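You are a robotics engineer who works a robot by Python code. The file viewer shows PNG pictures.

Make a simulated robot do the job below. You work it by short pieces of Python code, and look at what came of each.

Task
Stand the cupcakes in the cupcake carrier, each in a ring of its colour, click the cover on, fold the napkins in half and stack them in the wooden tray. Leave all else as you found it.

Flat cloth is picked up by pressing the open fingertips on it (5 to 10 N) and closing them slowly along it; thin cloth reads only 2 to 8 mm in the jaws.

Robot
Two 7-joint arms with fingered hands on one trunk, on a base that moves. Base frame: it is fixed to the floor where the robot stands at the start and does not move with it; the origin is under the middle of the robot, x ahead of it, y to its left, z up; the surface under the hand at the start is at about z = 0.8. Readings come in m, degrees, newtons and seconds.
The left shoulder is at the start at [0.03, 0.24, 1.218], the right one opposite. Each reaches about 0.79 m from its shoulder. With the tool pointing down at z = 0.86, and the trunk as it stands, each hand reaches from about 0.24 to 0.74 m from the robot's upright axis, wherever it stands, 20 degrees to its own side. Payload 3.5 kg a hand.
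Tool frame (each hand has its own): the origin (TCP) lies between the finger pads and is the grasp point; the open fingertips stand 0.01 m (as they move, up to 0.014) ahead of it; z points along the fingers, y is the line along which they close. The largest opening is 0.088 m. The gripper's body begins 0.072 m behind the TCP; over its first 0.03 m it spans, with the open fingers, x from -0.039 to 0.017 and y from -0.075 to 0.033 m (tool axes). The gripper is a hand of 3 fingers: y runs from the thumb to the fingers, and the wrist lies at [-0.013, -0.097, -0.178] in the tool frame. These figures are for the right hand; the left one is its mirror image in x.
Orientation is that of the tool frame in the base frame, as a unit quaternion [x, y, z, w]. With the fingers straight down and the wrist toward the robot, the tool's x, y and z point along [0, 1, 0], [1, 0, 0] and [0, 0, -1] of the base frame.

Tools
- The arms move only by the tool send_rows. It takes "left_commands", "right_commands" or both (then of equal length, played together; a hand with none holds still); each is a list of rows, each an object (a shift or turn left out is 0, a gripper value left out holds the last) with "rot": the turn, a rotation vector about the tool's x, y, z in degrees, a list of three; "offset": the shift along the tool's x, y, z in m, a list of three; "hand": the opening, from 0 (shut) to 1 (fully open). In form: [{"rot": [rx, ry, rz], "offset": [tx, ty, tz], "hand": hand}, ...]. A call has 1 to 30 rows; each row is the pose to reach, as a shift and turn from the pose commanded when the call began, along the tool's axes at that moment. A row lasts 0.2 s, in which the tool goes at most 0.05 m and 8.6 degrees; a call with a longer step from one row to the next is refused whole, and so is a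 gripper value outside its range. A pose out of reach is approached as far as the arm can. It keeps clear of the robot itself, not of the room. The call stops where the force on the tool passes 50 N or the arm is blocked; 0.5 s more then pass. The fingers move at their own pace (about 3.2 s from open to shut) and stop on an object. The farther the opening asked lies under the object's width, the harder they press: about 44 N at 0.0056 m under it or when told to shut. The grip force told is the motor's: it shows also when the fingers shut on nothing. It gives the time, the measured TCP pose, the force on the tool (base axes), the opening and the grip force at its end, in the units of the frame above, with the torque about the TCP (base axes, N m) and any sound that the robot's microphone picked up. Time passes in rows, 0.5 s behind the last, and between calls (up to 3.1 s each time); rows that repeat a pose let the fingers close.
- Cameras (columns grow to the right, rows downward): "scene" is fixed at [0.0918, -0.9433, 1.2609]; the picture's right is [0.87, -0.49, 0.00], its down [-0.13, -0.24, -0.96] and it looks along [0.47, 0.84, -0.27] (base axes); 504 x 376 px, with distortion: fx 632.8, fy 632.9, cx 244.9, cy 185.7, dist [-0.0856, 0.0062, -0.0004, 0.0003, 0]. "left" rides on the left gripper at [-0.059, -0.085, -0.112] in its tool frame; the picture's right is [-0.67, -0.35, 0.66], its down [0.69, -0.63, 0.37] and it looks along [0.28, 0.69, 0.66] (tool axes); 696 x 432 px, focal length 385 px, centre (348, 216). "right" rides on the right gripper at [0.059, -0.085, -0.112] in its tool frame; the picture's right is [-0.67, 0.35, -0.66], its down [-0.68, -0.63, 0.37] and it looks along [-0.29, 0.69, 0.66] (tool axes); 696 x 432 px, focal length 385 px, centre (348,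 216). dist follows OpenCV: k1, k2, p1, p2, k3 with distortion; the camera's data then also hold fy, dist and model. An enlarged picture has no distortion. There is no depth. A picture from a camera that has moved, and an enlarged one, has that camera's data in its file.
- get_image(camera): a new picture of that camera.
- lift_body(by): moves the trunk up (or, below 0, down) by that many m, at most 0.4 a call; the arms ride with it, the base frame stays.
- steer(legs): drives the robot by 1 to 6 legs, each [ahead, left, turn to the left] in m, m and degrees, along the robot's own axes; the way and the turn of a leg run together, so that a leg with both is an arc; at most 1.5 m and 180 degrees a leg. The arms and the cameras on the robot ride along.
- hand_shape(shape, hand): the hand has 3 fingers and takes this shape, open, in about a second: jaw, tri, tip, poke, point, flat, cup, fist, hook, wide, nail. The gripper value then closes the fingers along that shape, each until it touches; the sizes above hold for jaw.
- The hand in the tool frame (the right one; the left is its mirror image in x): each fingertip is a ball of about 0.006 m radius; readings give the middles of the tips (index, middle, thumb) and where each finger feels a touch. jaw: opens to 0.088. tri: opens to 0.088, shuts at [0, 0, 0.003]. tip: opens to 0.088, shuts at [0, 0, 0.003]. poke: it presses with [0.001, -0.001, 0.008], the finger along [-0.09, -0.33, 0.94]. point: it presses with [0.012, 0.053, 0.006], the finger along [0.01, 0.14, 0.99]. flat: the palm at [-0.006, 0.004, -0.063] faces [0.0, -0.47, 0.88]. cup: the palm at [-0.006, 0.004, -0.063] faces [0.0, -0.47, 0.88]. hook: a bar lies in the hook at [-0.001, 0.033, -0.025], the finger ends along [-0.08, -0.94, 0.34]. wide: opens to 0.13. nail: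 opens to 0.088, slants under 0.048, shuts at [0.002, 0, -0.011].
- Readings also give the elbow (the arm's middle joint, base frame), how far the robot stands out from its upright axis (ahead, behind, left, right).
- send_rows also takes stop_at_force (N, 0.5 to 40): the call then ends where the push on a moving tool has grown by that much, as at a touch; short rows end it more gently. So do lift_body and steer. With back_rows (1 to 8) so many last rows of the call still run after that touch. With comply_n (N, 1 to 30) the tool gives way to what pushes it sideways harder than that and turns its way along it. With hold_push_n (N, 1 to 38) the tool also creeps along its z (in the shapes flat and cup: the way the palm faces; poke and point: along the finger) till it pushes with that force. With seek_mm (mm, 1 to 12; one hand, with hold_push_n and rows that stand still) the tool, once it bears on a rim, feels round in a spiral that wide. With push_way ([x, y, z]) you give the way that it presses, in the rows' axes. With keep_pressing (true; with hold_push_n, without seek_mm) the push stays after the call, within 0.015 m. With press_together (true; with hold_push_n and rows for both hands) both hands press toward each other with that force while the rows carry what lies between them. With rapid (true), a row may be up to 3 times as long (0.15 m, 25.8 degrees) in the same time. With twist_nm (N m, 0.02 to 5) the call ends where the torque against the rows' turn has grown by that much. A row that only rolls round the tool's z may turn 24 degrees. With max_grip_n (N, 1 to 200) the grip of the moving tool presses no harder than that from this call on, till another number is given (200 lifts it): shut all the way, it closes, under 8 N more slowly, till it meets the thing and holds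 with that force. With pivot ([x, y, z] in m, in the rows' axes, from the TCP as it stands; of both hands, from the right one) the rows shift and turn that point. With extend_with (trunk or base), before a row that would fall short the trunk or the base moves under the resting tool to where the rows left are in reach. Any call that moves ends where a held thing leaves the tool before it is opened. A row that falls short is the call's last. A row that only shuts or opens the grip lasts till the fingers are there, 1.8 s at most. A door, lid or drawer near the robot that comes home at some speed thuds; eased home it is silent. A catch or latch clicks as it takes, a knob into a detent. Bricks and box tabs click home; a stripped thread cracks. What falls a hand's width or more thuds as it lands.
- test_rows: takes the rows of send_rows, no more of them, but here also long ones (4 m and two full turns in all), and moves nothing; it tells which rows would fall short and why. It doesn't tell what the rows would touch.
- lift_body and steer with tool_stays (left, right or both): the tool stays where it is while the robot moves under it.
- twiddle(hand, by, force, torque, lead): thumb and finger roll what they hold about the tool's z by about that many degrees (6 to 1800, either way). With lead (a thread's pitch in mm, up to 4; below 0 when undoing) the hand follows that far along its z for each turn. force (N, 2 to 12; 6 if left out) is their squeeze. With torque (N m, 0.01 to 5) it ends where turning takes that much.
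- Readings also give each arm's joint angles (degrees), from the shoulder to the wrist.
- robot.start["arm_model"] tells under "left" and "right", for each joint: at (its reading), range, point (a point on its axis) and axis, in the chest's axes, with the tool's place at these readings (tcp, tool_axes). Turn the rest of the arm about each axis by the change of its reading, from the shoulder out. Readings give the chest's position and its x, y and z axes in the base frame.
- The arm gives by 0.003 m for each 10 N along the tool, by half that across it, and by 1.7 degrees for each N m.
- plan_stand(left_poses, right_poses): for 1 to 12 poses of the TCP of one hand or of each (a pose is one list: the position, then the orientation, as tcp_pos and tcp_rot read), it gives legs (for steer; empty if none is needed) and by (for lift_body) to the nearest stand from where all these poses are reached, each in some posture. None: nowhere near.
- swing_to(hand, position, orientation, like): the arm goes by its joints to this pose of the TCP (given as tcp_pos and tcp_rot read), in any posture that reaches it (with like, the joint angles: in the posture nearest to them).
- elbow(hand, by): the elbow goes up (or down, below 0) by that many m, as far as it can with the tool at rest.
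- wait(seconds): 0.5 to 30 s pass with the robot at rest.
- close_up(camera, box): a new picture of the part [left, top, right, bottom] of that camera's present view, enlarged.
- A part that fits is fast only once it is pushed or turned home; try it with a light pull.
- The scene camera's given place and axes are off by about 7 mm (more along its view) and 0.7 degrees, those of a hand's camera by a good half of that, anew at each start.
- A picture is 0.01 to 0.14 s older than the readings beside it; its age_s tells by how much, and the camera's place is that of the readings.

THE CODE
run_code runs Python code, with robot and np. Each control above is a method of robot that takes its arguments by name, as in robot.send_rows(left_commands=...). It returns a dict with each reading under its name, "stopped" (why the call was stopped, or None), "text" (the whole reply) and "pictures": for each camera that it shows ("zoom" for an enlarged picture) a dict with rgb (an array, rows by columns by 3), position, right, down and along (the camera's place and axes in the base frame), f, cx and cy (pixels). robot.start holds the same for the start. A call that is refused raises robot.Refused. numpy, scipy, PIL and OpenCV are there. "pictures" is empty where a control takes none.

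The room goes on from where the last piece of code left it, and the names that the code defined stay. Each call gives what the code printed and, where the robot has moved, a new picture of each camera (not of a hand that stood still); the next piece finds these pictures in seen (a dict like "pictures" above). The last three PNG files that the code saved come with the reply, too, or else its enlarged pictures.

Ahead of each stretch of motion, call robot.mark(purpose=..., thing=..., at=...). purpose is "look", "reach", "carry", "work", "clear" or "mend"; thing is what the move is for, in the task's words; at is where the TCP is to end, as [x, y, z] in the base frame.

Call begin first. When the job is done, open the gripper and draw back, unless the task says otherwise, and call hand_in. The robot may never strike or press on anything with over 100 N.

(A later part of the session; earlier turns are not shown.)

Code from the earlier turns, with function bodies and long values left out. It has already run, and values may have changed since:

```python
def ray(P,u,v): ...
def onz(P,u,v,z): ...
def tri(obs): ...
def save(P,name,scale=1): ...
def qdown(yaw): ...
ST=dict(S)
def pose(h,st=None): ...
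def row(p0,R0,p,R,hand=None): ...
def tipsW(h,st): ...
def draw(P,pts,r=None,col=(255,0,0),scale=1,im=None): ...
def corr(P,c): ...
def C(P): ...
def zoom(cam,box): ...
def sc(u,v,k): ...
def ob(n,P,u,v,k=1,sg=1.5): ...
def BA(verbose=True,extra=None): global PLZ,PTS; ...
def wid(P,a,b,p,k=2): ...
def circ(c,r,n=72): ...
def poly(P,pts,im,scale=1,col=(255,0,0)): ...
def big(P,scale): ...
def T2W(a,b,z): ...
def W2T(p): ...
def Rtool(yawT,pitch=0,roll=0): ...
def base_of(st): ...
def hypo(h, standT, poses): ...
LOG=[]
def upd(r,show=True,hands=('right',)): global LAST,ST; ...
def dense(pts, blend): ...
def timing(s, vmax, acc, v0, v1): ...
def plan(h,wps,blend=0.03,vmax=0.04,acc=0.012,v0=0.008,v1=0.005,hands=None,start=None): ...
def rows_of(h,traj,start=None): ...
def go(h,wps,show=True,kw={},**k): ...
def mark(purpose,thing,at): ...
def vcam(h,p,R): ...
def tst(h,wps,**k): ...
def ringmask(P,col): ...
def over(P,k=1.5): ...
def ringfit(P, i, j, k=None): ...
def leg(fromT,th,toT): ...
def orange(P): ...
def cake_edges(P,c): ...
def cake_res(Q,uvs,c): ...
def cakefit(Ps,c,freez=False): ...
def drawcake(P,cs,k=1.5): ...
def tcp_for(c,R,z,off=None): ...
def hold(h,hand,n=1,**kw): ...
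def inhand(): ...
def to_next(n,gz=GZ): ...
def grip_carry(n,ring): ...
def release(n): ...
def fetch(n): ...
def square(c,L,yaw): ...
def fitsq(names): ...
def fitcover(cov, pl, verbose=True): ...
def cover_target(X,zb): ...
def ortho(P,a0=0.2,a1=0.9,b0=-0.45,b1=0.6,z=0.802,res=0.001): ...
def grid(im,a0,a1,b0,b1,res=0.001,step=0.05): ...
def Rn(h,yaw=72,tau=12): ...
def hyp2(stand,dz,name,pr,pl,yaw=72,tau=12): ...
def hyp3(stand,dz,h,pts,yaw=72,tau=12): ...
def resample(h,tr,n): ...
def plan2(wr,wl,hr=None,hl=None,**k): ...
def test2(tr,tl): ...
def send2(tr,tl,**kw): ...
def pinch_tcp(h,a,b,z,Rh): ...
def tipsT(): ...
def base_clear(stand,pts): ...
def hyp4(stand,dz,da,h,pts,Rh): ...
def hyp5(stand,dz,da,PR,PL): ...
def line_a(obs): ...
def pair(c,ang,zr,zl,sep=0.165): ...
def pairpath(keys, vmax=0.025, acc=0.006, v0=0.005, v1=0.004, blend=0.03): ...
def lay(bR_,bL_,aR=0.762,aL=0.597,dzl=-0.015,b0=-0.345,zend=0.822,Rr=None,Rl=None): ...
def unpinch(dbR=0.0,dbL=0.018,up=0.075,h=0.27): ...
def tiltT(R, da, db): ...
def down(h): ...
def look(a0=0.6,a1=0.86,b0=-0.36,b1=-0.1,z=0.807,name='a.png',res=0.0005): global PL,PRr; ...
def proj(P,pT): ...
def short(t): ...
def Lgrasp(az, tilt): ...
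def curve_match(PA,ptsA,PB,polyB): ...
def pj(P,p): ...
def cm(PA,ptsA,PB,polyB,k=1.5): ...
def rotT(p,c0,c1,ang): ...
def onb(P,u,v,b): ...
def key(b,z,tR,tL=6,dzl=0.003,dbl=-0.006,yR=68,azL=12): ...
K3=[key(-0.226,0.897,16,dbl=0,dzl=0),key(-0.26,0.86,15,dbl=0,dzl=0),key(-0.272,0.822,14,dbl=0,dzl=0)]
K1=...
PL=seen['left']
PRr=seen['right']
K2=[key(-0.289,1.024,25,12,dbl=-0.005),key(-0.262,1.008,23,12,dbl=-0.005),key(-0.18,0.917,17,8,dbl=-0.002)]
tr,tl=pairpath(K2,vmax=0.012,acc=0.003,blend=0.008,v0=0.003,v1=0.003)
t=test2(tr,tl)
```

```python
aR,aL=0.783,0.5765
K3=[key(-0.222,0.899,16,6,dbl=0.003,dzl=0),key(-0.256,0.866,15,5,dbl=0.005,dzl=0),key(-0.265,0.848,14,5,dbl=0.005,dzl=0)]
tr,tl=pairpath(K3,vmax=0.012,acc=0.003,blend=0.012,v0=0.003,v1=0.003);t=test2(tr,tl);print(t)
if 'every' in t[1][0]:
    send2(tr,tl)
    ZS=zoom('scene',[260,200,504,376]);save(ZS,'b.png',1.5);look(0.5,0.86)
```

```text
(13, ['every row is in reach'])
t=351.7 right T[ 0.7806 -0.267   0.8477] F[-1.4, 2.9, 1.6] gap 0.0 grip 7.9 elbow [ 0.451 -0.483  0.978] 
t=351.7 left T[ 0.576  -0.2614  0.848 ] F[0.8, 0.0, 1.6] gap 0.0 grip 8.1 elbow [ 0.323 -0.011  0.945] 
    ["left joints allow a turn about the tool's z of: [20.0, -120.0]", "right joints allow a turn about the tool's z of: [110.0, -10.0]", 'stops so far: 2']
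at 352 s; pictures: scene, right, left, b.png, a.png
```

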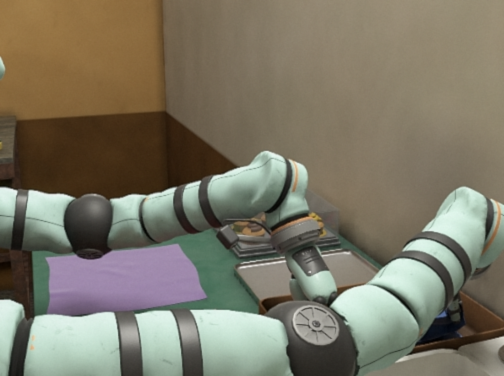

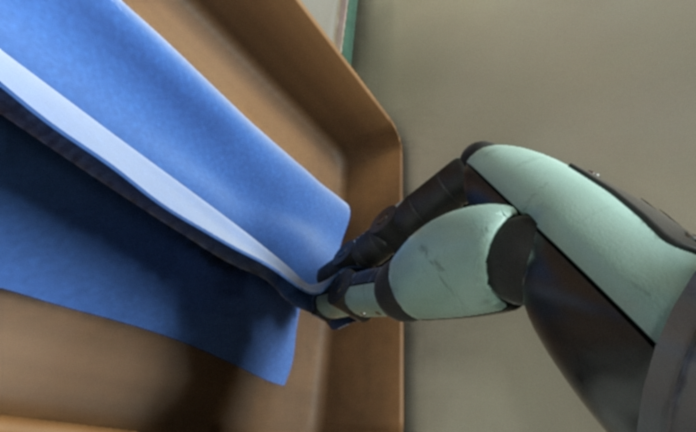

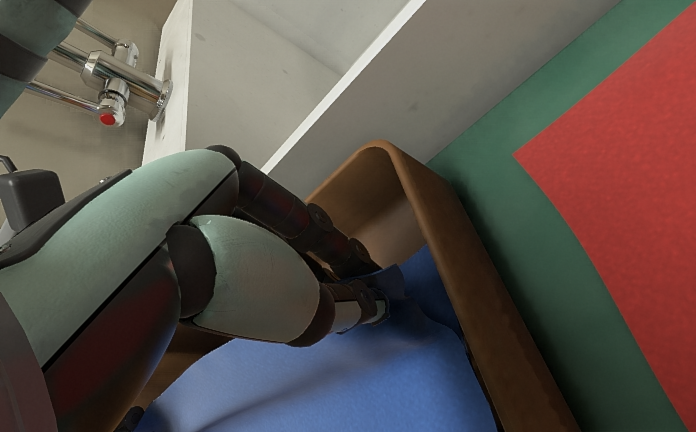

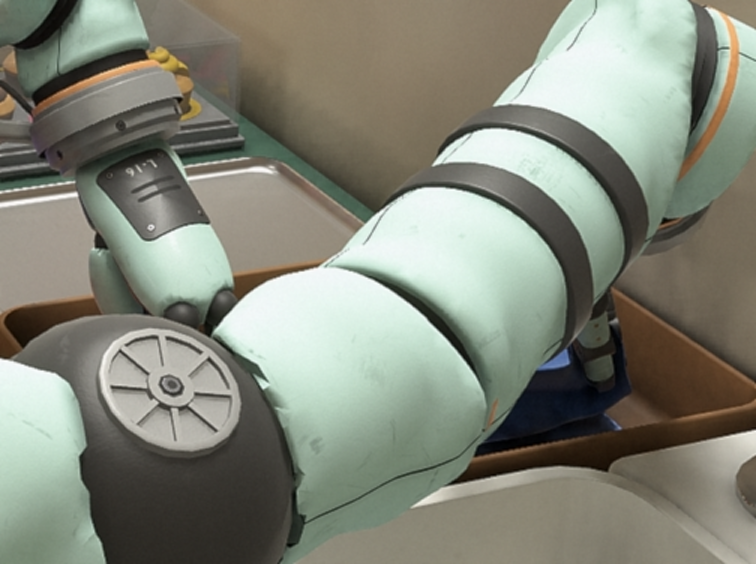

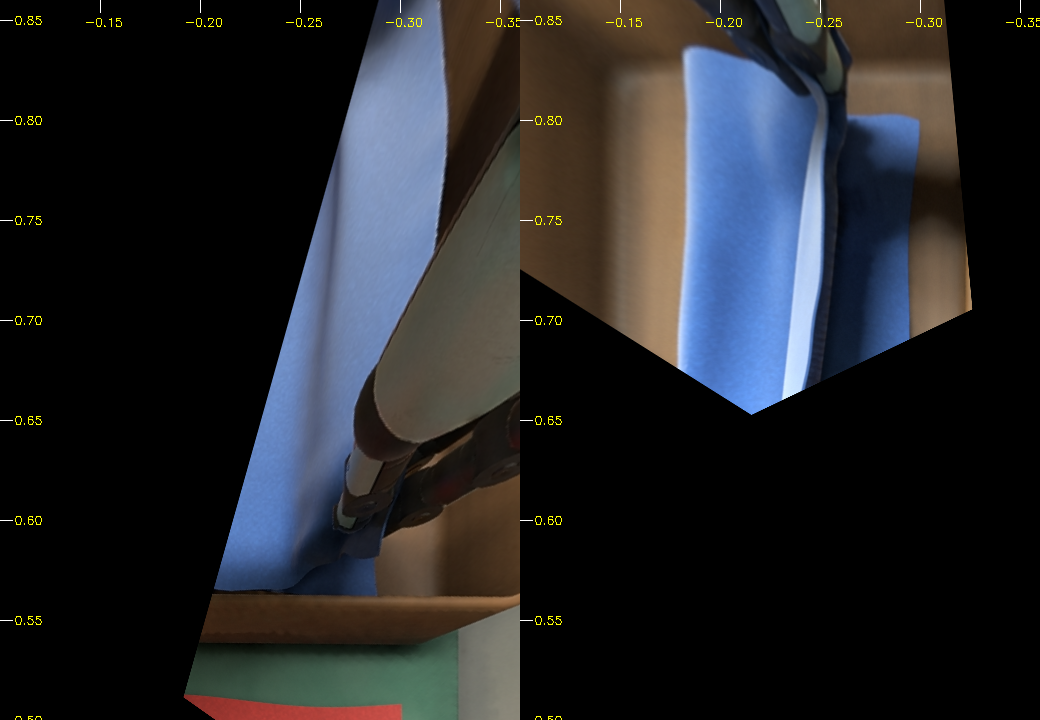

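```python
pR,RR_=pose('right');pL,RL_=pose('left')
K=[(T2W(0.781,-0.271,0.833),RR_,T2W(0.5765,-0.264,0.833),RL_),(T2W(0.781,-0.272,0.8235),RR_,T2W(0.5765,-0.2645,0.8235),RL_)]
tr,tl=pairpath(K,vmax=0.008,acc=0.003,blend=0.006,v0=0.003,v1=0.003)
for db,dz in[(0,0),(-0.001,0),(-0.003,0.0),(-0.006,0.001),(-0.009,0.004),(-0.012,0.009),(-0.013,0.016),(-0.013,0.026),(-0.011,0.04),(-0.008,0.055),(-0.005,0.068),(-0.004,0.074)]:
    tr.append((K[-1][0]+T2W(-max(0,dz-0.02)*0.4,db,dz),RR_,0.24));tl.append((K[-1][2]+T2W(0,db,dz),RL_,0.24))
t=test2(tr,tl);print(t)
if 'every' in t[1][0]:
    send2(tr,tl)
    ZS=zoom('scene',[260,230,504,376]);save(ZS,'b.png',1.5);look(0.5,0.86)
```

```text
(17, ['every row is in reach'])
t=356.2 right T[ 0.7588 -0.2762  0.8981] F[-0.7, 1.8, 0.2] gap 0.0224 grip 0.1 elbow [ 0.45  -0.513  0.992] 
t=356.2 left T[ 0.5765 -0.2681  0.8983] F[0.0, -0.5, 0.0] gap 0.0208 grip 0.0 elbow [ 0.329 -0.02   0.978] 
    ["left joints allow a turn about the tool's z of: [20.0, -110.0]", "right joints allow a turn about the tool's z of: [90.0, -20.0]", 'stops so far: 2']
at 356 s; pictures: scene, right, left, b.png, a.png
```

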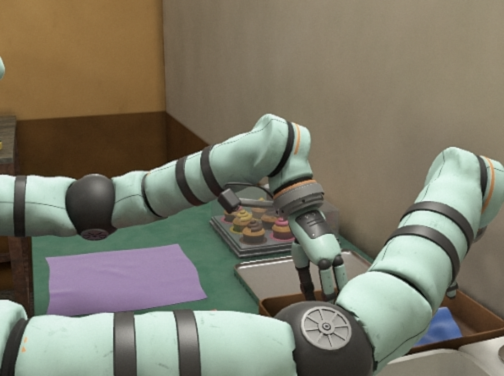

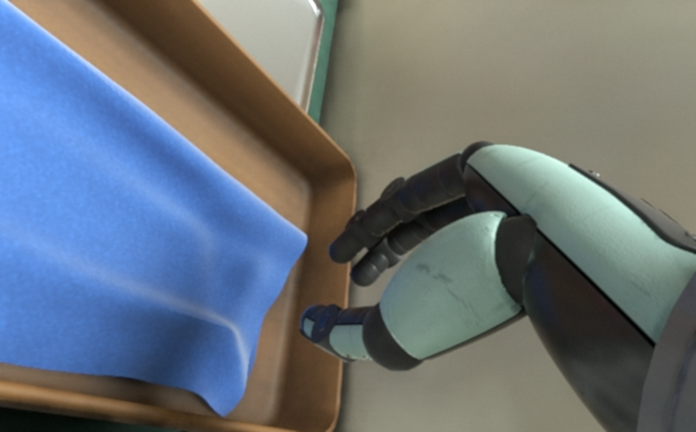

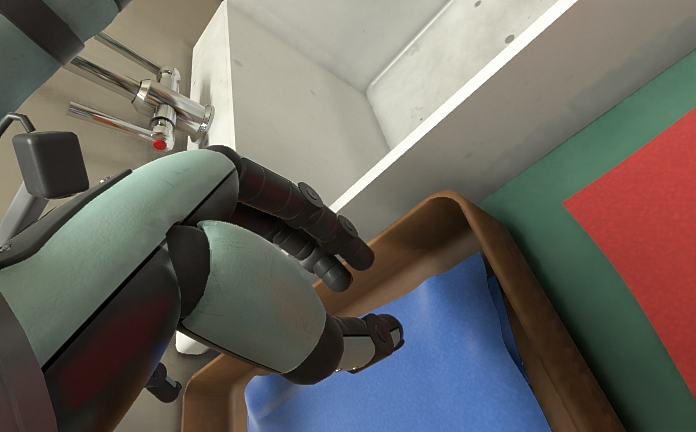

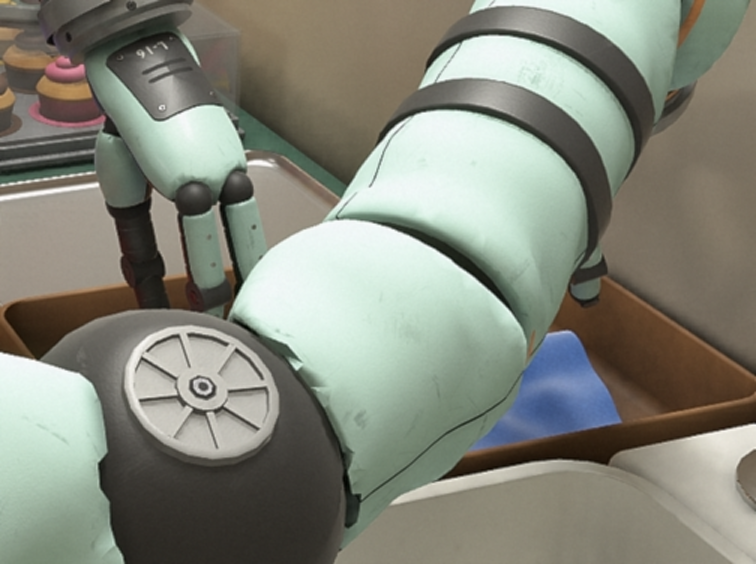

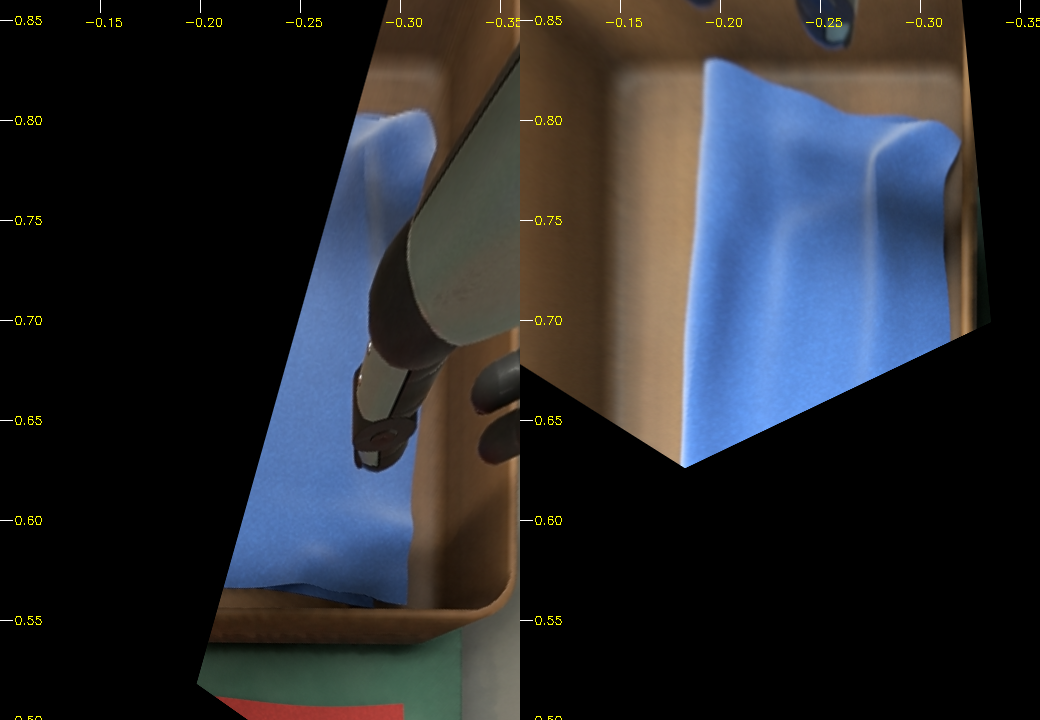

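```python
save(zoom('left',[430,220,580,432]),'a.png');save(zoom('right',[130,200,340,432]),'b.png')
Zp=zoom('scene',[30,225,230,330]);o=ortho(Zp,0.2,0.56,-0.08,0.3,z=0.802,res=0.0005);save(grid(o,0.2,0.56,-0.08,0.3,0.0005),'c.png')
print(ST['robot x, y, heading'],W2T(base_of(ST)[0]))
```

```text
[-0.0876, -0.2598, 4.1] [-0.0362 -0.2718  0.    ]
at 356 s; pictures: a.png, b.png, c.png
```

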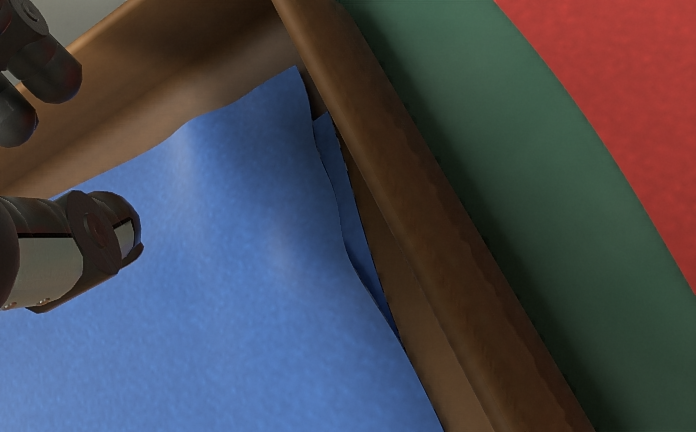

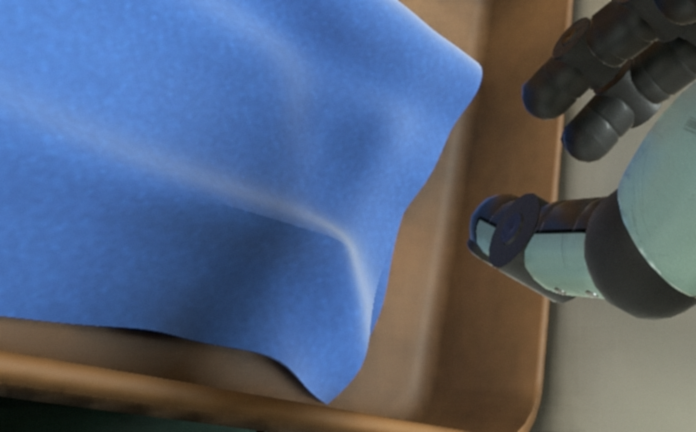

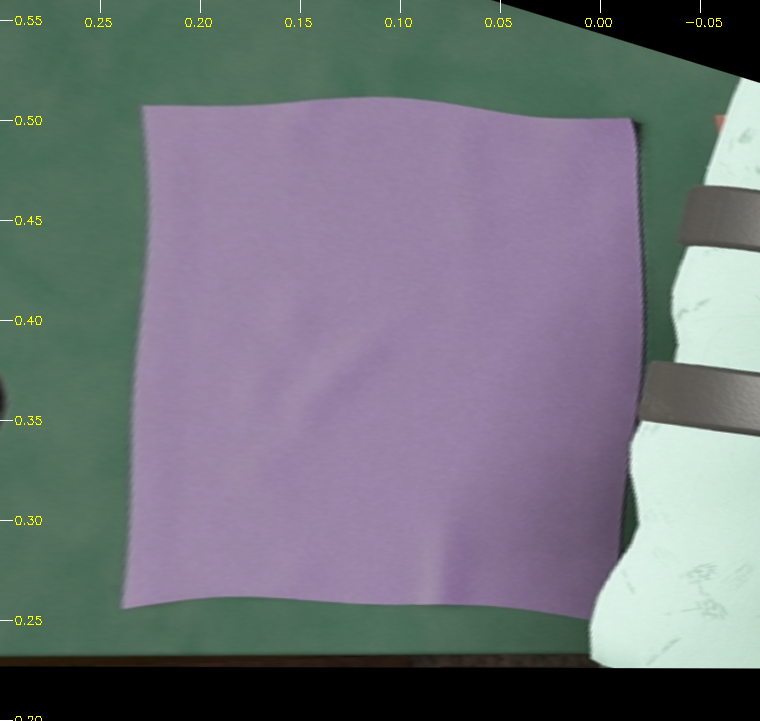

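```python
RU,LU=Rtool(75,-1),Rtool(-80,-2)
qR,qL=(0.479,0.012),(0.274,0.022)
wr=[(T2W(0.62,-0.15,0.915),Rn('right',70,6)),(T2W(qR[0]+0.01,qR[1]-0.012,0.885),RU),(T2W(*qR,0.85),RU)]
wl=[(T2W(0.42,-0.12,0.915),LU),(T2W(qL[0]+0.01,qL[1]-0.012,0.885),LU),(T2W(*qL,0.85),LU)]
tr,tl=plan2(wr,wl,hr=[0.36]*3,hl=[0.36]*3,vmax=0.04,acc=0.008)
t=test2(tr,tl);print(t)
tr2,tl2=plan2(wr+[(T2W(*qR,0.808),RU)],wl+[(T2W(*qL,0.808),LU)],vmax=0.04,acc=0.008);print(test2(tr2,tl2))
```

```text
(16, ['every row is in reach'])
(17, ['every row is in reach'])
at 356 s; pictures: scene
```

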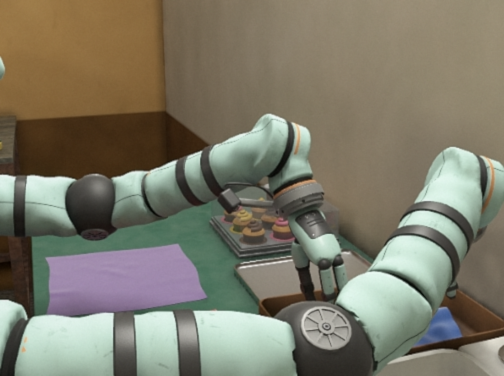

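```python
mark('reach','purple napkin',T2W(*qR,0.81))
upd(robot.lift_body(by=0.11),True,('right','left'))
wr=[(T2W(qR[0]+0.03,qR[1]-0.04,0.915),RU),(T2W(*qR,0.85),RU)]
wl=[(T2W(qL[0]+0.03,qL[1]-0.04,0.915),LU),(T2W(*qL,0.85),LU)]
tr,tl=plan2(wr,wl,hr=[0.36]*2,hl=[0.36]*2,vmax=0.04,acc=0.008)
t=test2(tr,tl);print(t)
if 'every' in t[1][0]:
    send2(tr,tl,max_grip_n=12)
    look(0.2,0.56,-0.1,0.16,z=0.802)
```

```text
t=358.2 right T[ 0.757  -0.2767  1.0208] F[-1.4, 0.9, 0.9] gap 0.0224 grip 0.0 elbow [ 0.398 -0.417  1.177] 
t=358.2 left T[ 0.5772 -0.2691  1.01  ] F[-0.7, 0.3, 1.4] gap 0.0208 grip 0.1 elbow [ 0.274 -0.097  1.162] 
    ['stops so far: 2']
(16, ['every row is in reach'])
t=362.4 right T[0.4767 0.011  0.8517] F[0.5, -0.3, 0.3] gap 0.032 grip 0.1 elbow [ 0.336 -0.349  0.999] 
t=362.4 left T[0.2705 0.0215 0.8513] F[-0.4, -0.2, 0.7] gap 0.03 grip 0.1 elbow [0.004 0.194 0.923] 
    ["left joints allow a turn about the tool's z of: [220.0, -140.0]", "right joints allow a turn about the tool's z of: [80.0, -30.0]", 'stops so far: 2']
at 362 s; pictures: scene, right, left, a.png
```

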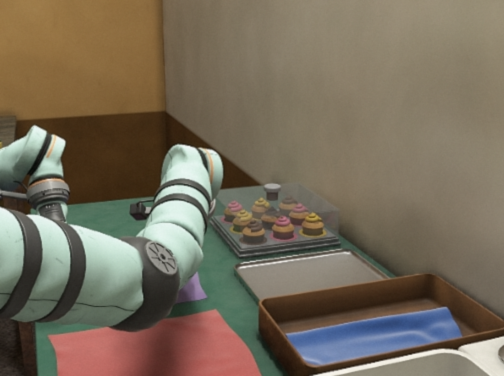

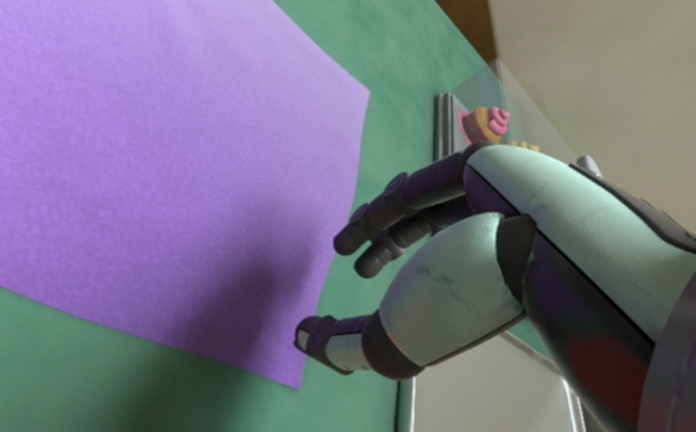

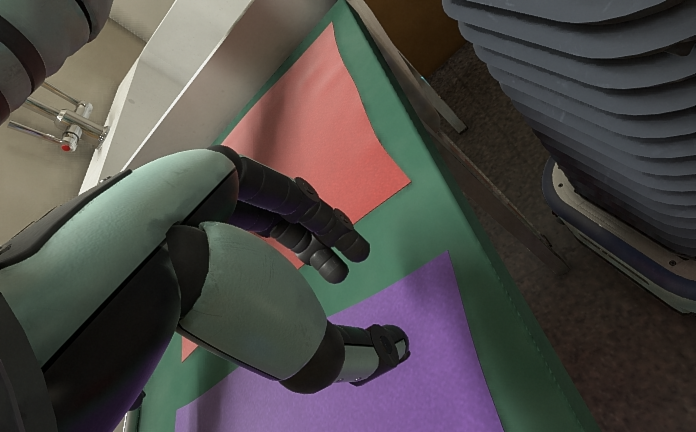

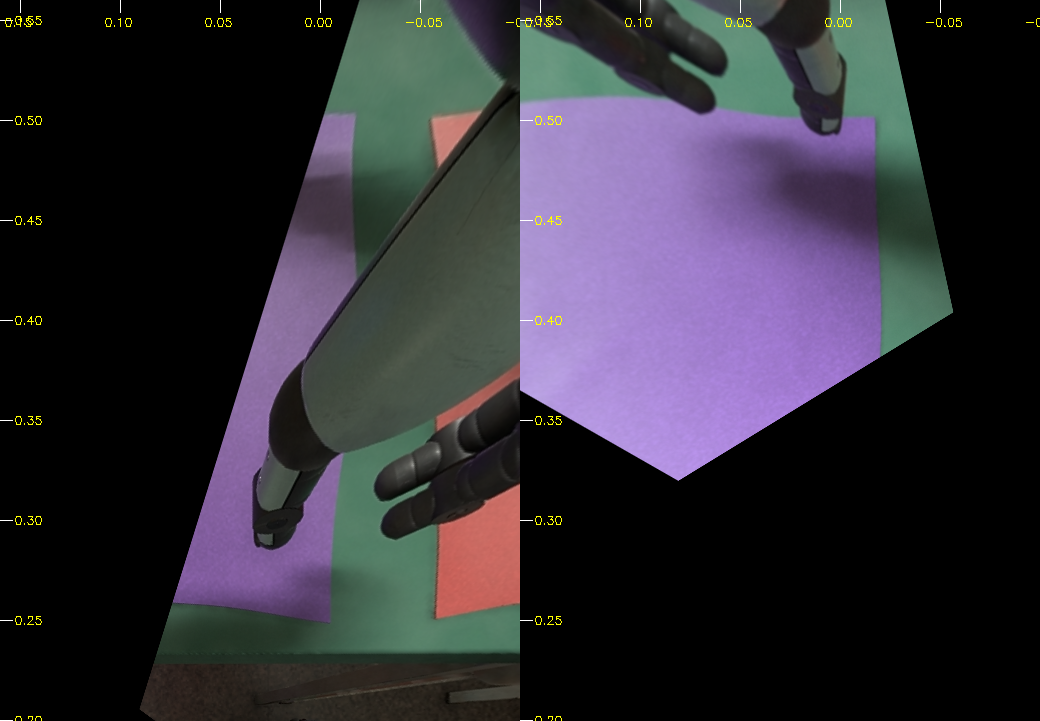

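```python
qR,qL=(0.479,0.0145),(0.274,0.027)
def down_press(qR,qL,h=0.36,z=0.8115,n=8):
    wr=[(T2W(*qR,0.825),RU),(T2W(*qR,z),RU)];wl=[(T2W(*qL,0.825),LU),(T2W(*qL,z),LU)]
    tr,tl=plan2(wr,wl,hr=[h]*2,hl=[h]*2,vmax=0.012,acc=0.004,v0=0.005,v1=0.002,blend=0.005)
    send2(tr,tl)
    upd(robot.send_rows(right_commands=[{'hand':h}]*n,left_commands=[{'hand':h}]*n,hold_push_n=7.5,keep_pressing=True),True,('right','left'));tipsT()
down_press(qR,qL)
look(0.2,0.56,-0.1,0.16,z=0.802)
```

```text
t=363.9 right T[0.4792 0.0151 0.8117] F[-0.1, 0.3, 1.3] gap 0.032 grip 0.0 elbow [ 0.326 -0.34   0.992] 
t=363.9 left T[0.2739 0.0271 0.8116] F[0.2, -0.3, 1.1] gap 0.03 grip 0.0 elbow [-0.005  0.174  0.902] 
    ["left joints allow a turn about the tool's z of: [210.0, -140.0]", "right joints allow a turn about the tool's z of: [70.0, -20.0]", 'stops so far: 2']
t=366.0 right T[0.4786 0.0148 0.8102] F[-1.0, 0.9, 7.5] gap 0.0308 grip 0.1 elbow [ 0.326 -0.338  0.992] 
t=366.0 left T[0.2739 0.0266 0.8114] F[0.2, 0.1, 9.1] gap 0.03 grip 0.2 elbow [-0.004  0.175  0.902] 
    ["left joints allow a turn about the tool's z of: [210.0, -140.0]", "right joints allow a turn about the tool's z of: [70.0, -20.0]", 'stops so far: 2']
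right [[0.4791, 0.0378, 0.8077], [0.494, 0.0324, 0.8076], [0.4731, -0.007, 0.807]]
left [[0.272, 0.0038, 0.8076], [0.2868, 0.0066, 0.8089], [0.2699, 0.0485, 0.8071]]
at 366 s; pictures: scene, right, left, a.png
```

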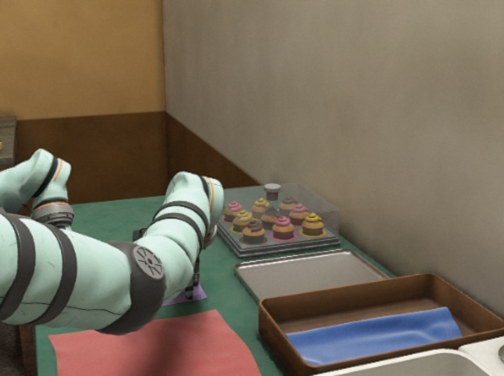

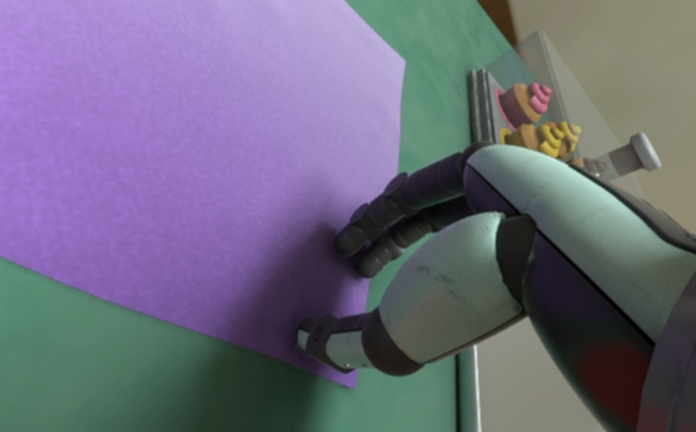

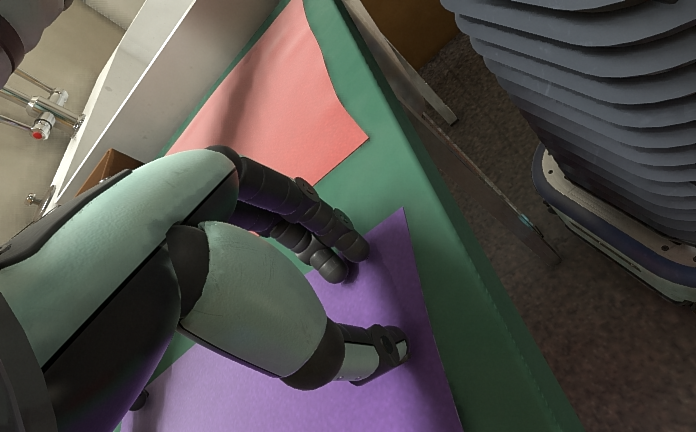

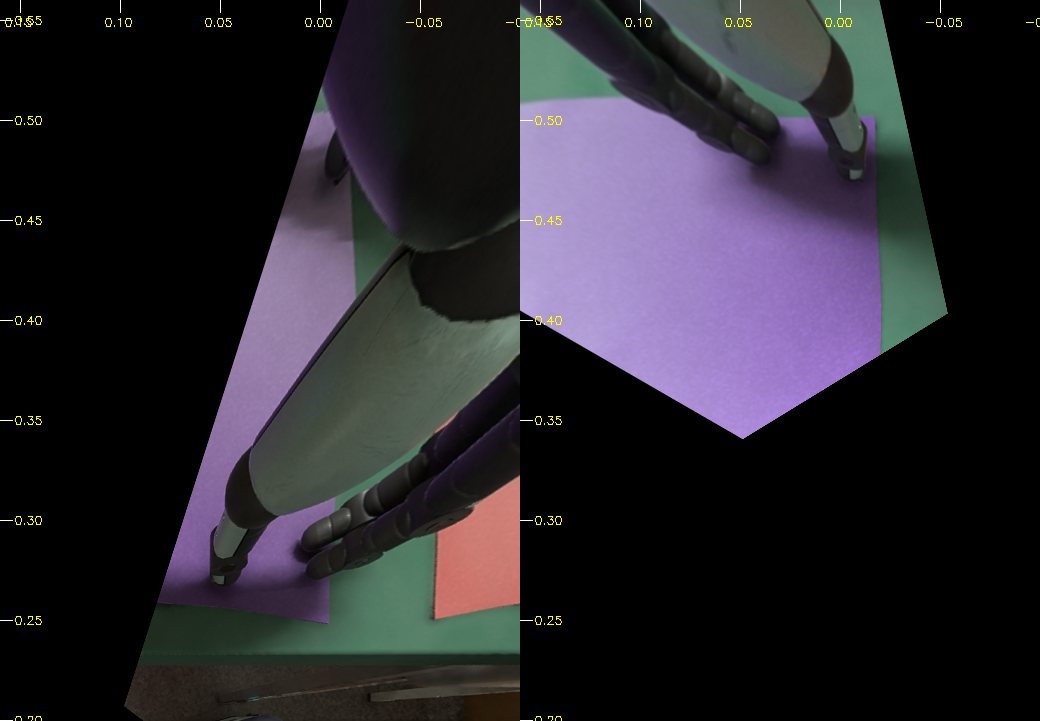

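```python
upd(robot.send_rows(right_commands=[{'hand':0.0}]*4,left_commands=[{'hand':0.0}]*4,hold_push_n=6,max_grip_n=12),True,('right','left'));print(ST['right_fingertips'],ST['left_fingertips'])
save(zoom('right',[230,170,450,400]),'a.png');save(zoom('left',[280,180,500,410]),'b.png')
```

```text
t=368.8 right T[0.4782 0.0144 0.8091] F[-3.9, -0.2, 7.2] gap 0.0 grip 12.5 elbow [ 0.325 -0.338  0.991] 
t=368.8 left T[0.2738 0.0267 0.811 ] F[0.9, 0.9, 4.0] gap 0.0 grip 11.7 elbow [-0.004  0.175  0.902] 
    ["left joints allow a turn about the tool's z of: [210.0, -140.0]", "right joints allow a turn about the tool's z of: [70.0, -20.0]", 'stops so far: 2']
[[0.0053, -0.0048, 0.0004], [-0.009, -0.0046, 0.0009], [-0.0005, -0.0103, 0.0022]] [[-0.0053, -0.0033, 0.0014], [0.0072, -0.0025, 0.0016], [0.0006, -0.0085, 0.0023]]
at 369 s; pictures: scene, right, left, a.png, b.png
```

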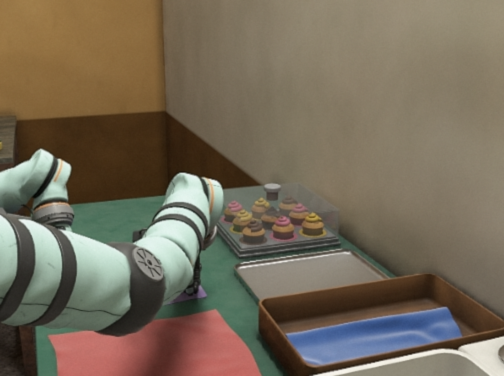

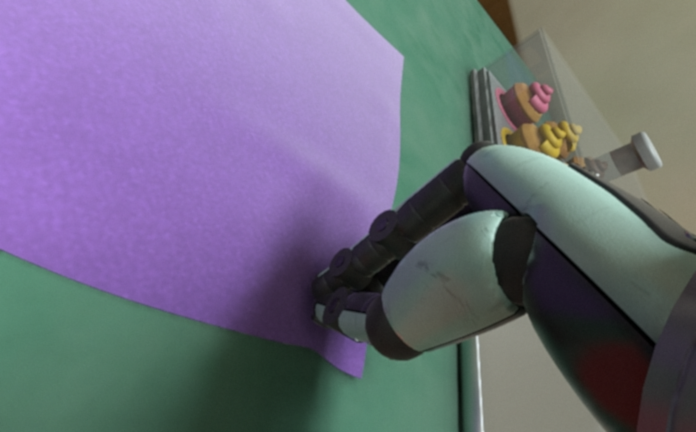

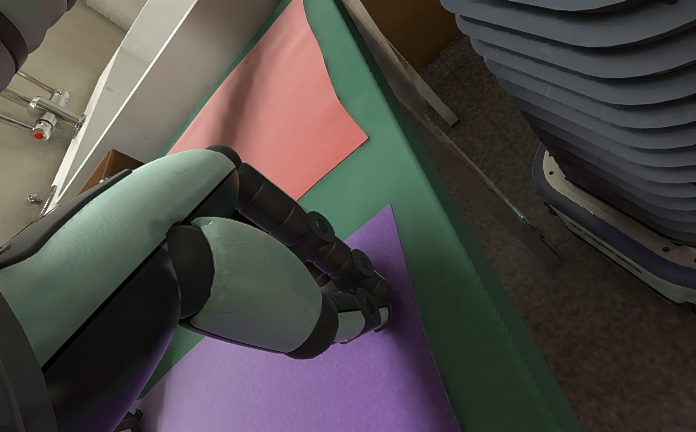

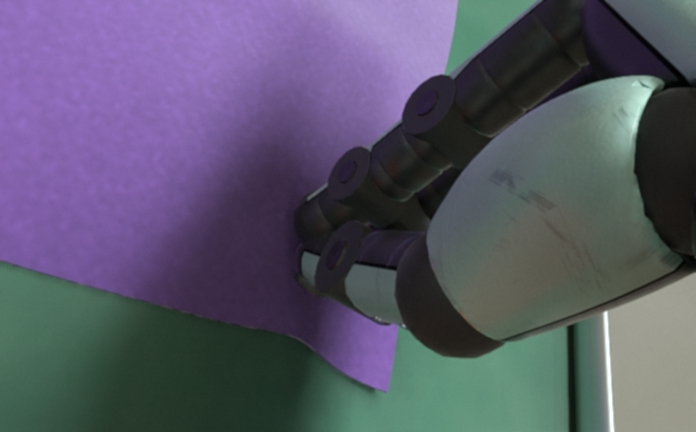

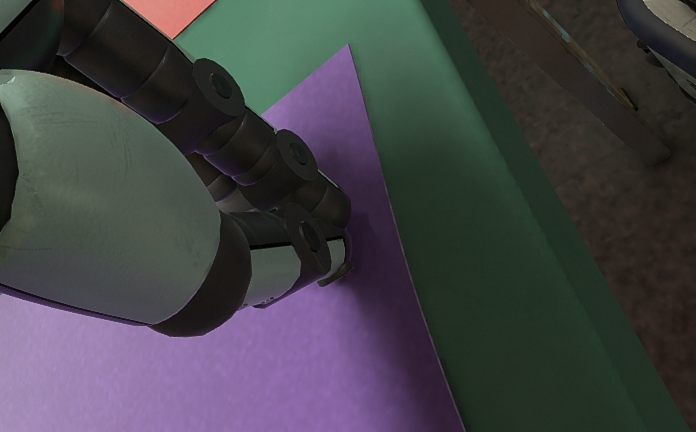

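```python
pR,RR_=pose('right');pL,RL_=pose('left')
for yR,qR in[(80,(0.465,0.113)),(75,(0.465,0.113)),(75,(0.455,0.113)),(70,(0.46,0.113))]:
    RU,LU=Rtool(yR,-1),Rtool(-87,-2);qL=(0.287,0.109)
    wr=[(pR+[0,0,0.025],RR_),(T2W(*qR,0.835),RU),(T2W(*qR,0.806),RU)];wl=[(pL+[0,0,0.025],RL_),(T2W(*qL,0.835),LU),(T2W(*qL,0.806),LU)]
    tr,tl=plan2(wr,wl,vmax=0.012,acc=0.004,blend=0.012)
    print(yR,qR,test2(tr,tl))
for e in LOG:
    if e.get('time') and 176<e['time']<192:print(e['time'],e.get('right_finger_gap'),e.get('right_fingertips'),e.get('right_force'),e.get('right_grip_force'),'|',e.get('left_finger_gap'),e.get('left_fingertips'),e.get('left_force'),e.get('left_grip_force'),e.get('stopped'))
```

```text
80 (0.465, 0.113) (14, ['right hand would fall short: row 8, 9, 10, 11, 12, 13, 14 (row 8: the arm is stretched; short by 0.008 m and 0.0 degrees; the last pose is in reach with the trunk moved by -0.15 m; with extend_with the robot looks for a place from which the rows are in reach)'])
75 (0.465, 0.113) (14, ["right hand would fall short: row 8, 9, 10, 11, 12, 13, 14 (row 8: the arm would meet the robot's body; short by 0.004 m and 0.0 degrees; the last pose is in reach with the trunk moved by -0.15 m; with extend_with the robot looks for a place from which the rows are in reach)"])
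75 (0.455, 0.113) (14, ['right hand would fall short: row 9, 10, 11, 12, 13, 14 (row 9: the arm is stretched; short by 0.01 m and 0.0 degrees; the last pose is in reach with the trunk moved by -0.15 m; with extend_with the robot looks for a place from which the rows are in reach)'])
70 (0.46, 0.113) (14, ['right hand would fall short: row 9, 10, 11, 12, 13, 14 (row 9: the arm is stretched; short by 0.01 m and 0.0 degrees; the last pose is in reach with the trunk moved by -0.15 m; with extend_with the robot looks for a place from which the rows are in reach)'])
177.9 0.0804 [[0.0047, 0.0495, 0.0013], [-0.0096, 0.0496, 0.002], [0.0004, -0.0504, 0.0012]] [-1.6, 0.7, 9.2] 0.0 | 0.0864 [[-0.0048, 0.0499, 0.0019], [0.0091, 0.0494, 0.003], [0.0007, -0.051, 0.0001]] [-0.5, 1.4, 10.0] 0.1 None
182.0 0.0712 [[0.0042, 0.0419, 0.0048], [-0.0096, 0.0297, 0.0028], [0.0006, -0.0439, 0.0021]] [-3.2, -2.5, 10.6] 7.2 | 0.0596 [[-0.0051, 0.0271, 0.0039], [0.009, 0.03, 0.0035], [0.0011, -0.0444, 0.0014]] [0.0, 2.8, 11.5] 7.7 None
182.9 0.0712 [[0.0038, 0.0405, 0.0047], [-0.0096, 0.0297, 0.0028], [0.0006, -0.0439, 0.0021]] [-3.8, -2.7, 9.9] 7.0 | 0.052 [[-0.005, 0.0205, 0.003], [0.0094, 0.0256, 0.0037], [0.0006, -0.0406, 0.0021]] [-0.8, 5.2, 9.1] 7.3 None
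184.0 0.0568 [[0.0036, 0.032, 0.0051], [-0.009, 0.0245, 0.0017], [0.0, -0.0322, 0.0032]] [-4.1, -3.8, 8.8] 12.3 | 0.0216 [[-0.0049, 0.0047, 0.0001], [0.0093, 0.0119, 0.001], [-0.0007, -0.0116, -0.0001]] [-0.6, 1.3, 0.9] 12.4 None
187.6 0.0048 [[0.0048, 0.0091, 0.0024], [-0.0084, 0.0034, 0.0038], [0.0019, -0.0022, 0.0002]] [-0.4, 1.1, 5.4] 14.8 | 0.0 [[-0.0048, 0.0001, 0.0033], [0.0093, 0.0019, 0.0038], [0.0016, -0.0106, 0.002]] [0.3, 1.0, 6.4] 11.7 None
189.4 0.0044 [[0.0048, 0.0091, 0.0024], [-0.008, 0.0018, 0.0042], [0.0021, -0.0031, -0.0003]] [-1.5, 0.1, -0.9] 15.1 | 0.0 [[-0.0046, -0.0001, 0.002], [0.0097, 0.0014, 0.0035], [0.0013, -0.0094, 0.0012]] [0.2, -0.4, -0.5] 11.9 None
at 371 s; pictures: scene
```

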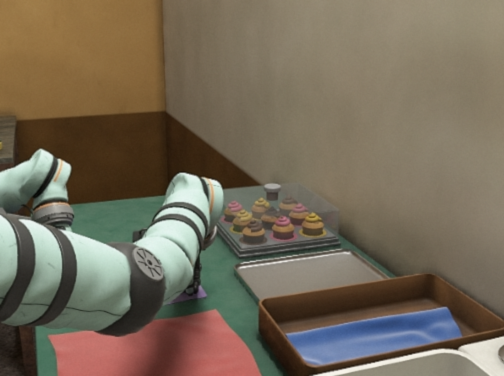

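```python
RU,LU=Rtool(80,-1),Rtool(-87,-2);qR,qL=(0.465,0.113),(0.287,0.109)
mark('mend','purple napkin',T2W(*qR,0.81))
wr=[(pR+[0,0,0.02],RR_),(T2W(0.47,0.06,0.85),RU)];wl=[(pL+[0,0,0.02],RL_),(T2W(0.282,0.075,0.85),LU)]
tr,tl=plan2(wr,wl,hr=[0.0,1.0],hl=[0.0,1.0],vmax=0.015,acc=0.004,blend=0.012,v0=0.004)
t=test2(tr,tl);print(t)
if 'every' in t[1][0]:
    send2(tr,tl)
    upd(robot.lift_body(by=-0.105,tool_stays='both'),True,('right','left'))
    tr,tl=plan2([(T2W(*qR,0.835),RU)],[(T2W(*qL,0.835),LU)],hr=[1.0],hl=[1.0],vmax=0.015,acc=0.004,v0=0.004,v1=0.003)
    t=test2(tr,tl);print(t)
    if 'every' in t[1][0]:
        send2(tr,tl);tipsT()
        look(0.2,0.56,-0.05,0.27,z=0.802,res=0.0006)
```

```text
(8, ['every row is in reach'])
t=373.3 right T[0.4707 0.0607 0.8465] F[-0.5, 0.9, -0.5] gap 0.0828 grip 0.0 elbow [ 0.322 -0.291  1.049] 
t=373.3 left T[0.2822 0.0753 0.849 ] F[0.0, 0.2, 1.1] gap 0.0816 grip 0.0 elbow [0.013 0.211 0.944] 
    ["left joints allow a turn about the tool's z of: [200.0, -160.0]", "right joints allow a turn about the tool's z of: [60.0, 0.0]", 'stops so far: 2']
t=375.6 right T[0.4704 0.0605 0.8484] F[-0.2, 0.6, 0.3] gap 0.0828 grip 0.0 elbow [ 0.403 -0.314  0.953] 
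t=375.6 left T[0.2818 0.0749 0.8497] F[0.1, 0.4, 0.9] gap 0.0816 grip 0.0 elbow [0.045 0.271 0.901] 
    ['stops so far: 2']
(7, ['every row is in reach'])
t=377.5 right T[0.4656 0.1129 0.8341] F[0.3, 0.0, 1.2] gap 0.0828 grip 0.0 elbow [ 0.372 -0.264  0.976] 
t=377.5 left T[0.287  0.1088 0.8343] F[-0.8, -0.4, 1.7] gap 0.0816 grip 0.0 elbow [0.035 0.272 0.9  ] 
    ["left joints allow a turn about the tool's z of: [20.0, -80.0]", "right joints allow a turn about the tool's z of: [40.0, -10.0]", 'stops so far: 2']
right [[0.469, 0.1627, 0.8334], [0.4829, 0.1609, 0.8324], [0.4577, 0.0638, 0.8323]]
left [[0.2845, 0.0592, 0.8337], [0.2984, 0.0587, 0.8328], [0.2835, 0.1582, 0.8311]]
at 378 s; pictures: scene, right, left, a.png
```

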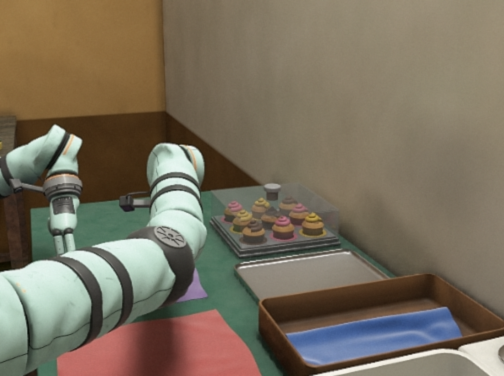

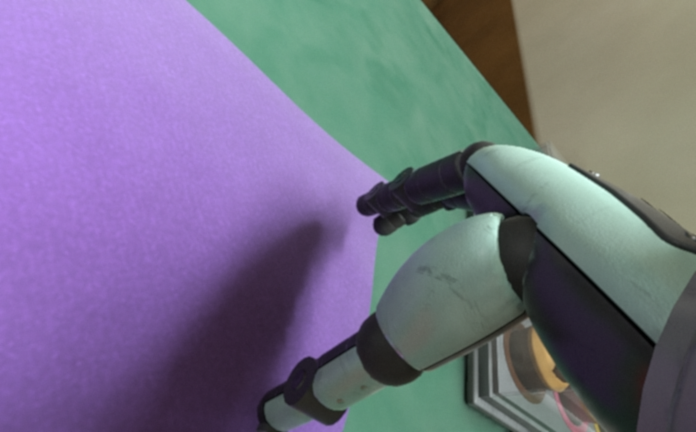

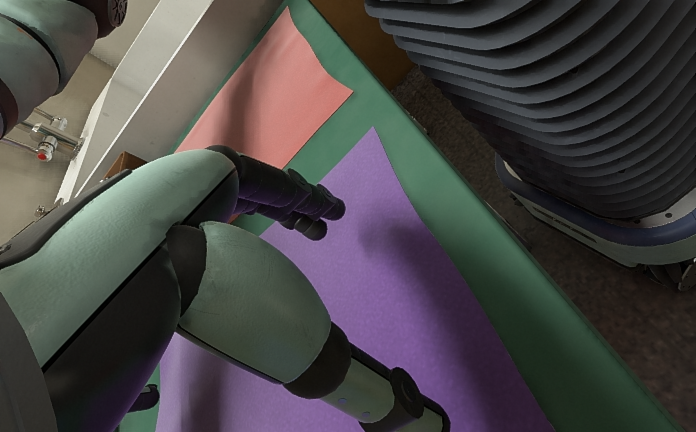

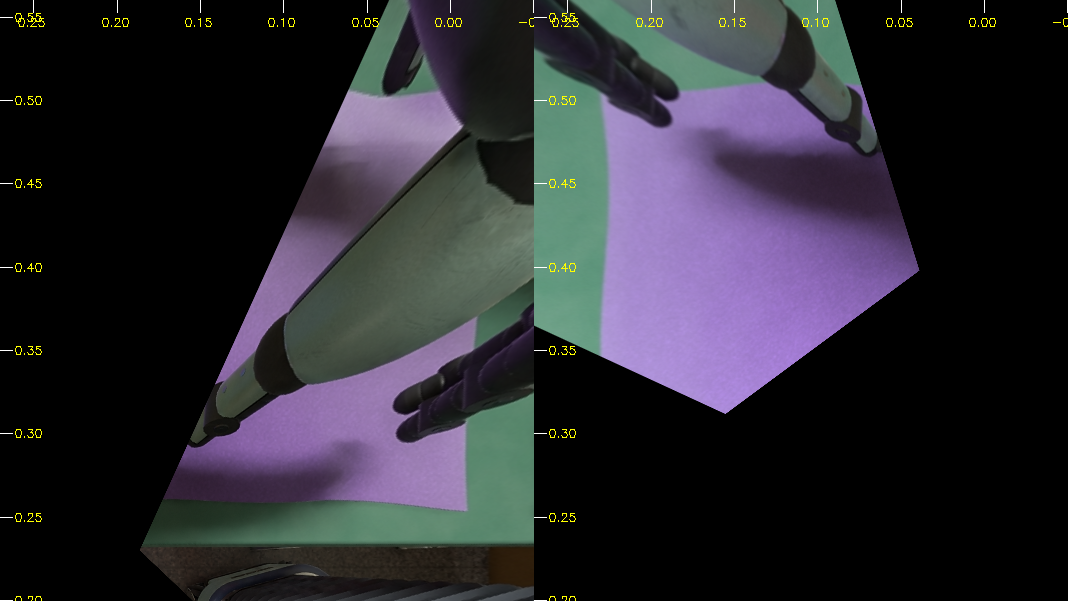

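```python
RU,LU=Rtool(80,-0.7),Rtool(-87,-0.8);qR,qL=(0.465,0.1125),(0.287,0.105)
mark('reach','purple napkin',T2W(*qR,0.81))
down_press(qR,qL,h=1.0,z=0.8105,n=7)
print(ST['right_fingertips'],ST['left_fingertips'])
```

```text
t=379.0 right T[0.4651 0.1131 0.8108] F[-0.4, -0.8, 2.3] gap 0.0828 grip 0.1 elbow [ 0.371 -0.263  0.972] 
t=379.0 left T[0.2873 0.1051 0.8105] F[-0.5, 0.3, 1.7] gap 0.0816 grip 0.1 elbow [0.033 0.265 0.884] 
    ["left joints allow a turn about the tool's z of: [40.0, -80.0]", "right joints allow a turn about the tool's z of: [40.0, -10.0]", 'stops so far: 2']
t=380.9 right T[0.4652 0.1129 0.808 ] F[-1.1, -1.8, 8.0] gap 0.0832 grip 0.1 elbow [ 0.371 -0.264  0.97 ] 
t=380.9 left T[0.2874 0.1047 0.809 ] F[1.0, 1.4, 6.7] gap 0.0792 grip 0.1 elbow [0.032 0.264 0.881] 
    ["left joints allow a turn about the tool's z of: [40.0, -80.0]", "right joints allow a turn about the tool's z of: [40.0, -10.0]", 'stops so far: 2']
right [[0.4686, 0.1626, 0.807], [0.4825, 0.1608, 0.8061], [0.4562, 0.0629, 0.8063]]
left [[0.2847, 0.0551, 0.8075], [0.2986, 0.0546, 0.8068], [0.2837, 0.1548, 0.8076]]
[[0.0053, 0.0496, 0.0018], [-0.0087, 0.0502, 0.0028], [0.0001, -0.0508, 0.0008]] [[-0.0052, 0.0494, 0.0024], [0.0087, 0.0506, 0.0033], [-0.0011, -0.0502, 0.0004]]
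at 381 s; pictures: scene, right, left
```

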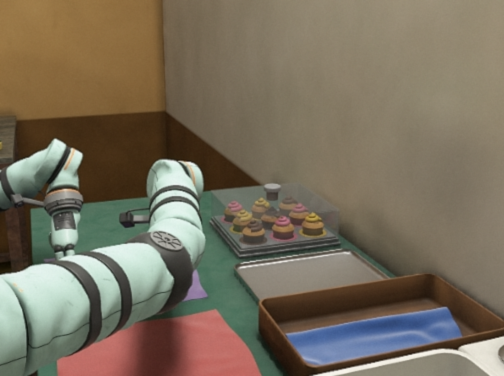

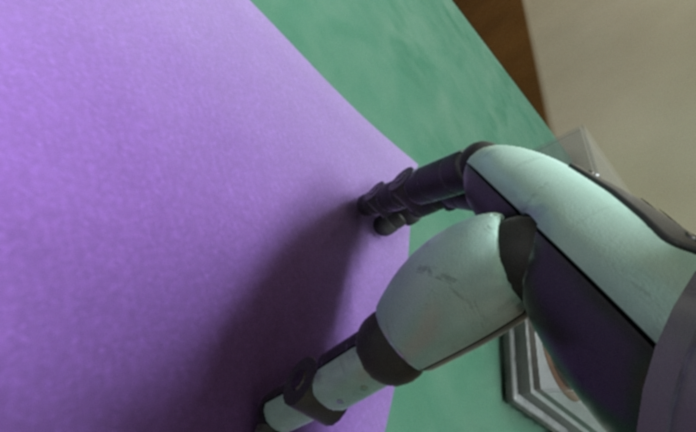

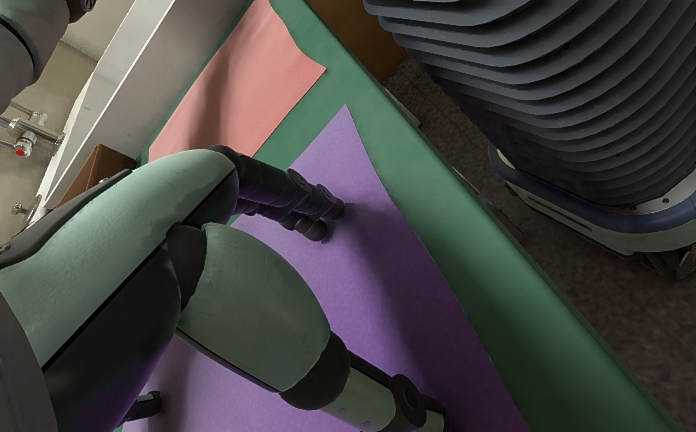

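```python
mark('work','purple napkin',T2W(*qR,0.81))
upd(robot.send_rows(right_commands=[{'hand':0.0}]*4,left_commands=[{'hand':0.0}]*4,hold_push_n=6.5,max_grip_n=14),True,('right','left'));print(ST['right_fingertips'],ST['left_fingertips']);tipsT()
look(0.2,0.56,-0.05,0.27,z=0.802,res=0.0006)
```

```text
t=386.6 right T[0.4644 0.1126 0.8094] F[1.1, 1.1, 8.8] gap 0.0 grip 14.1 elbow [ 0.37  -0.262  0.971] 
t=386.6 left T[0.2872 0.1052 0.8098] F[-0.6, 1.3, 8.2] gap 0.0004 grip 14.2 elbow [0.032 0.265 0.883] 
    ["left joints allow a turn about the tool's z of: [40.0, -80.0]", "right joints allow a turn about the tool's z of: [40.0, -10.0]", 'stops so far: 2']
[[0.0056, 0.003, 0.005], [-0.0091, 0.0021, 0.0033], [0.0004, -0.0079, 0.0004]] [[-0.0081, 0.0018, 0.0022], [0.0098, -0.0013, 0.0032], [-0.0017, -0.0076, 0.0012]]
right [[0.4595, 0.1166, 0.8044], [0.4738, 0.1131, 0.8062], [0.4627, 0.1049, 0.8089]]
left [[0.2792, 0.103, 0.8076], [0.2969, 0.1069, 0.8066], [0.2851, 0.1127, 0.8085]]
at 387 s; pictures: scene, right, left, a.png
```

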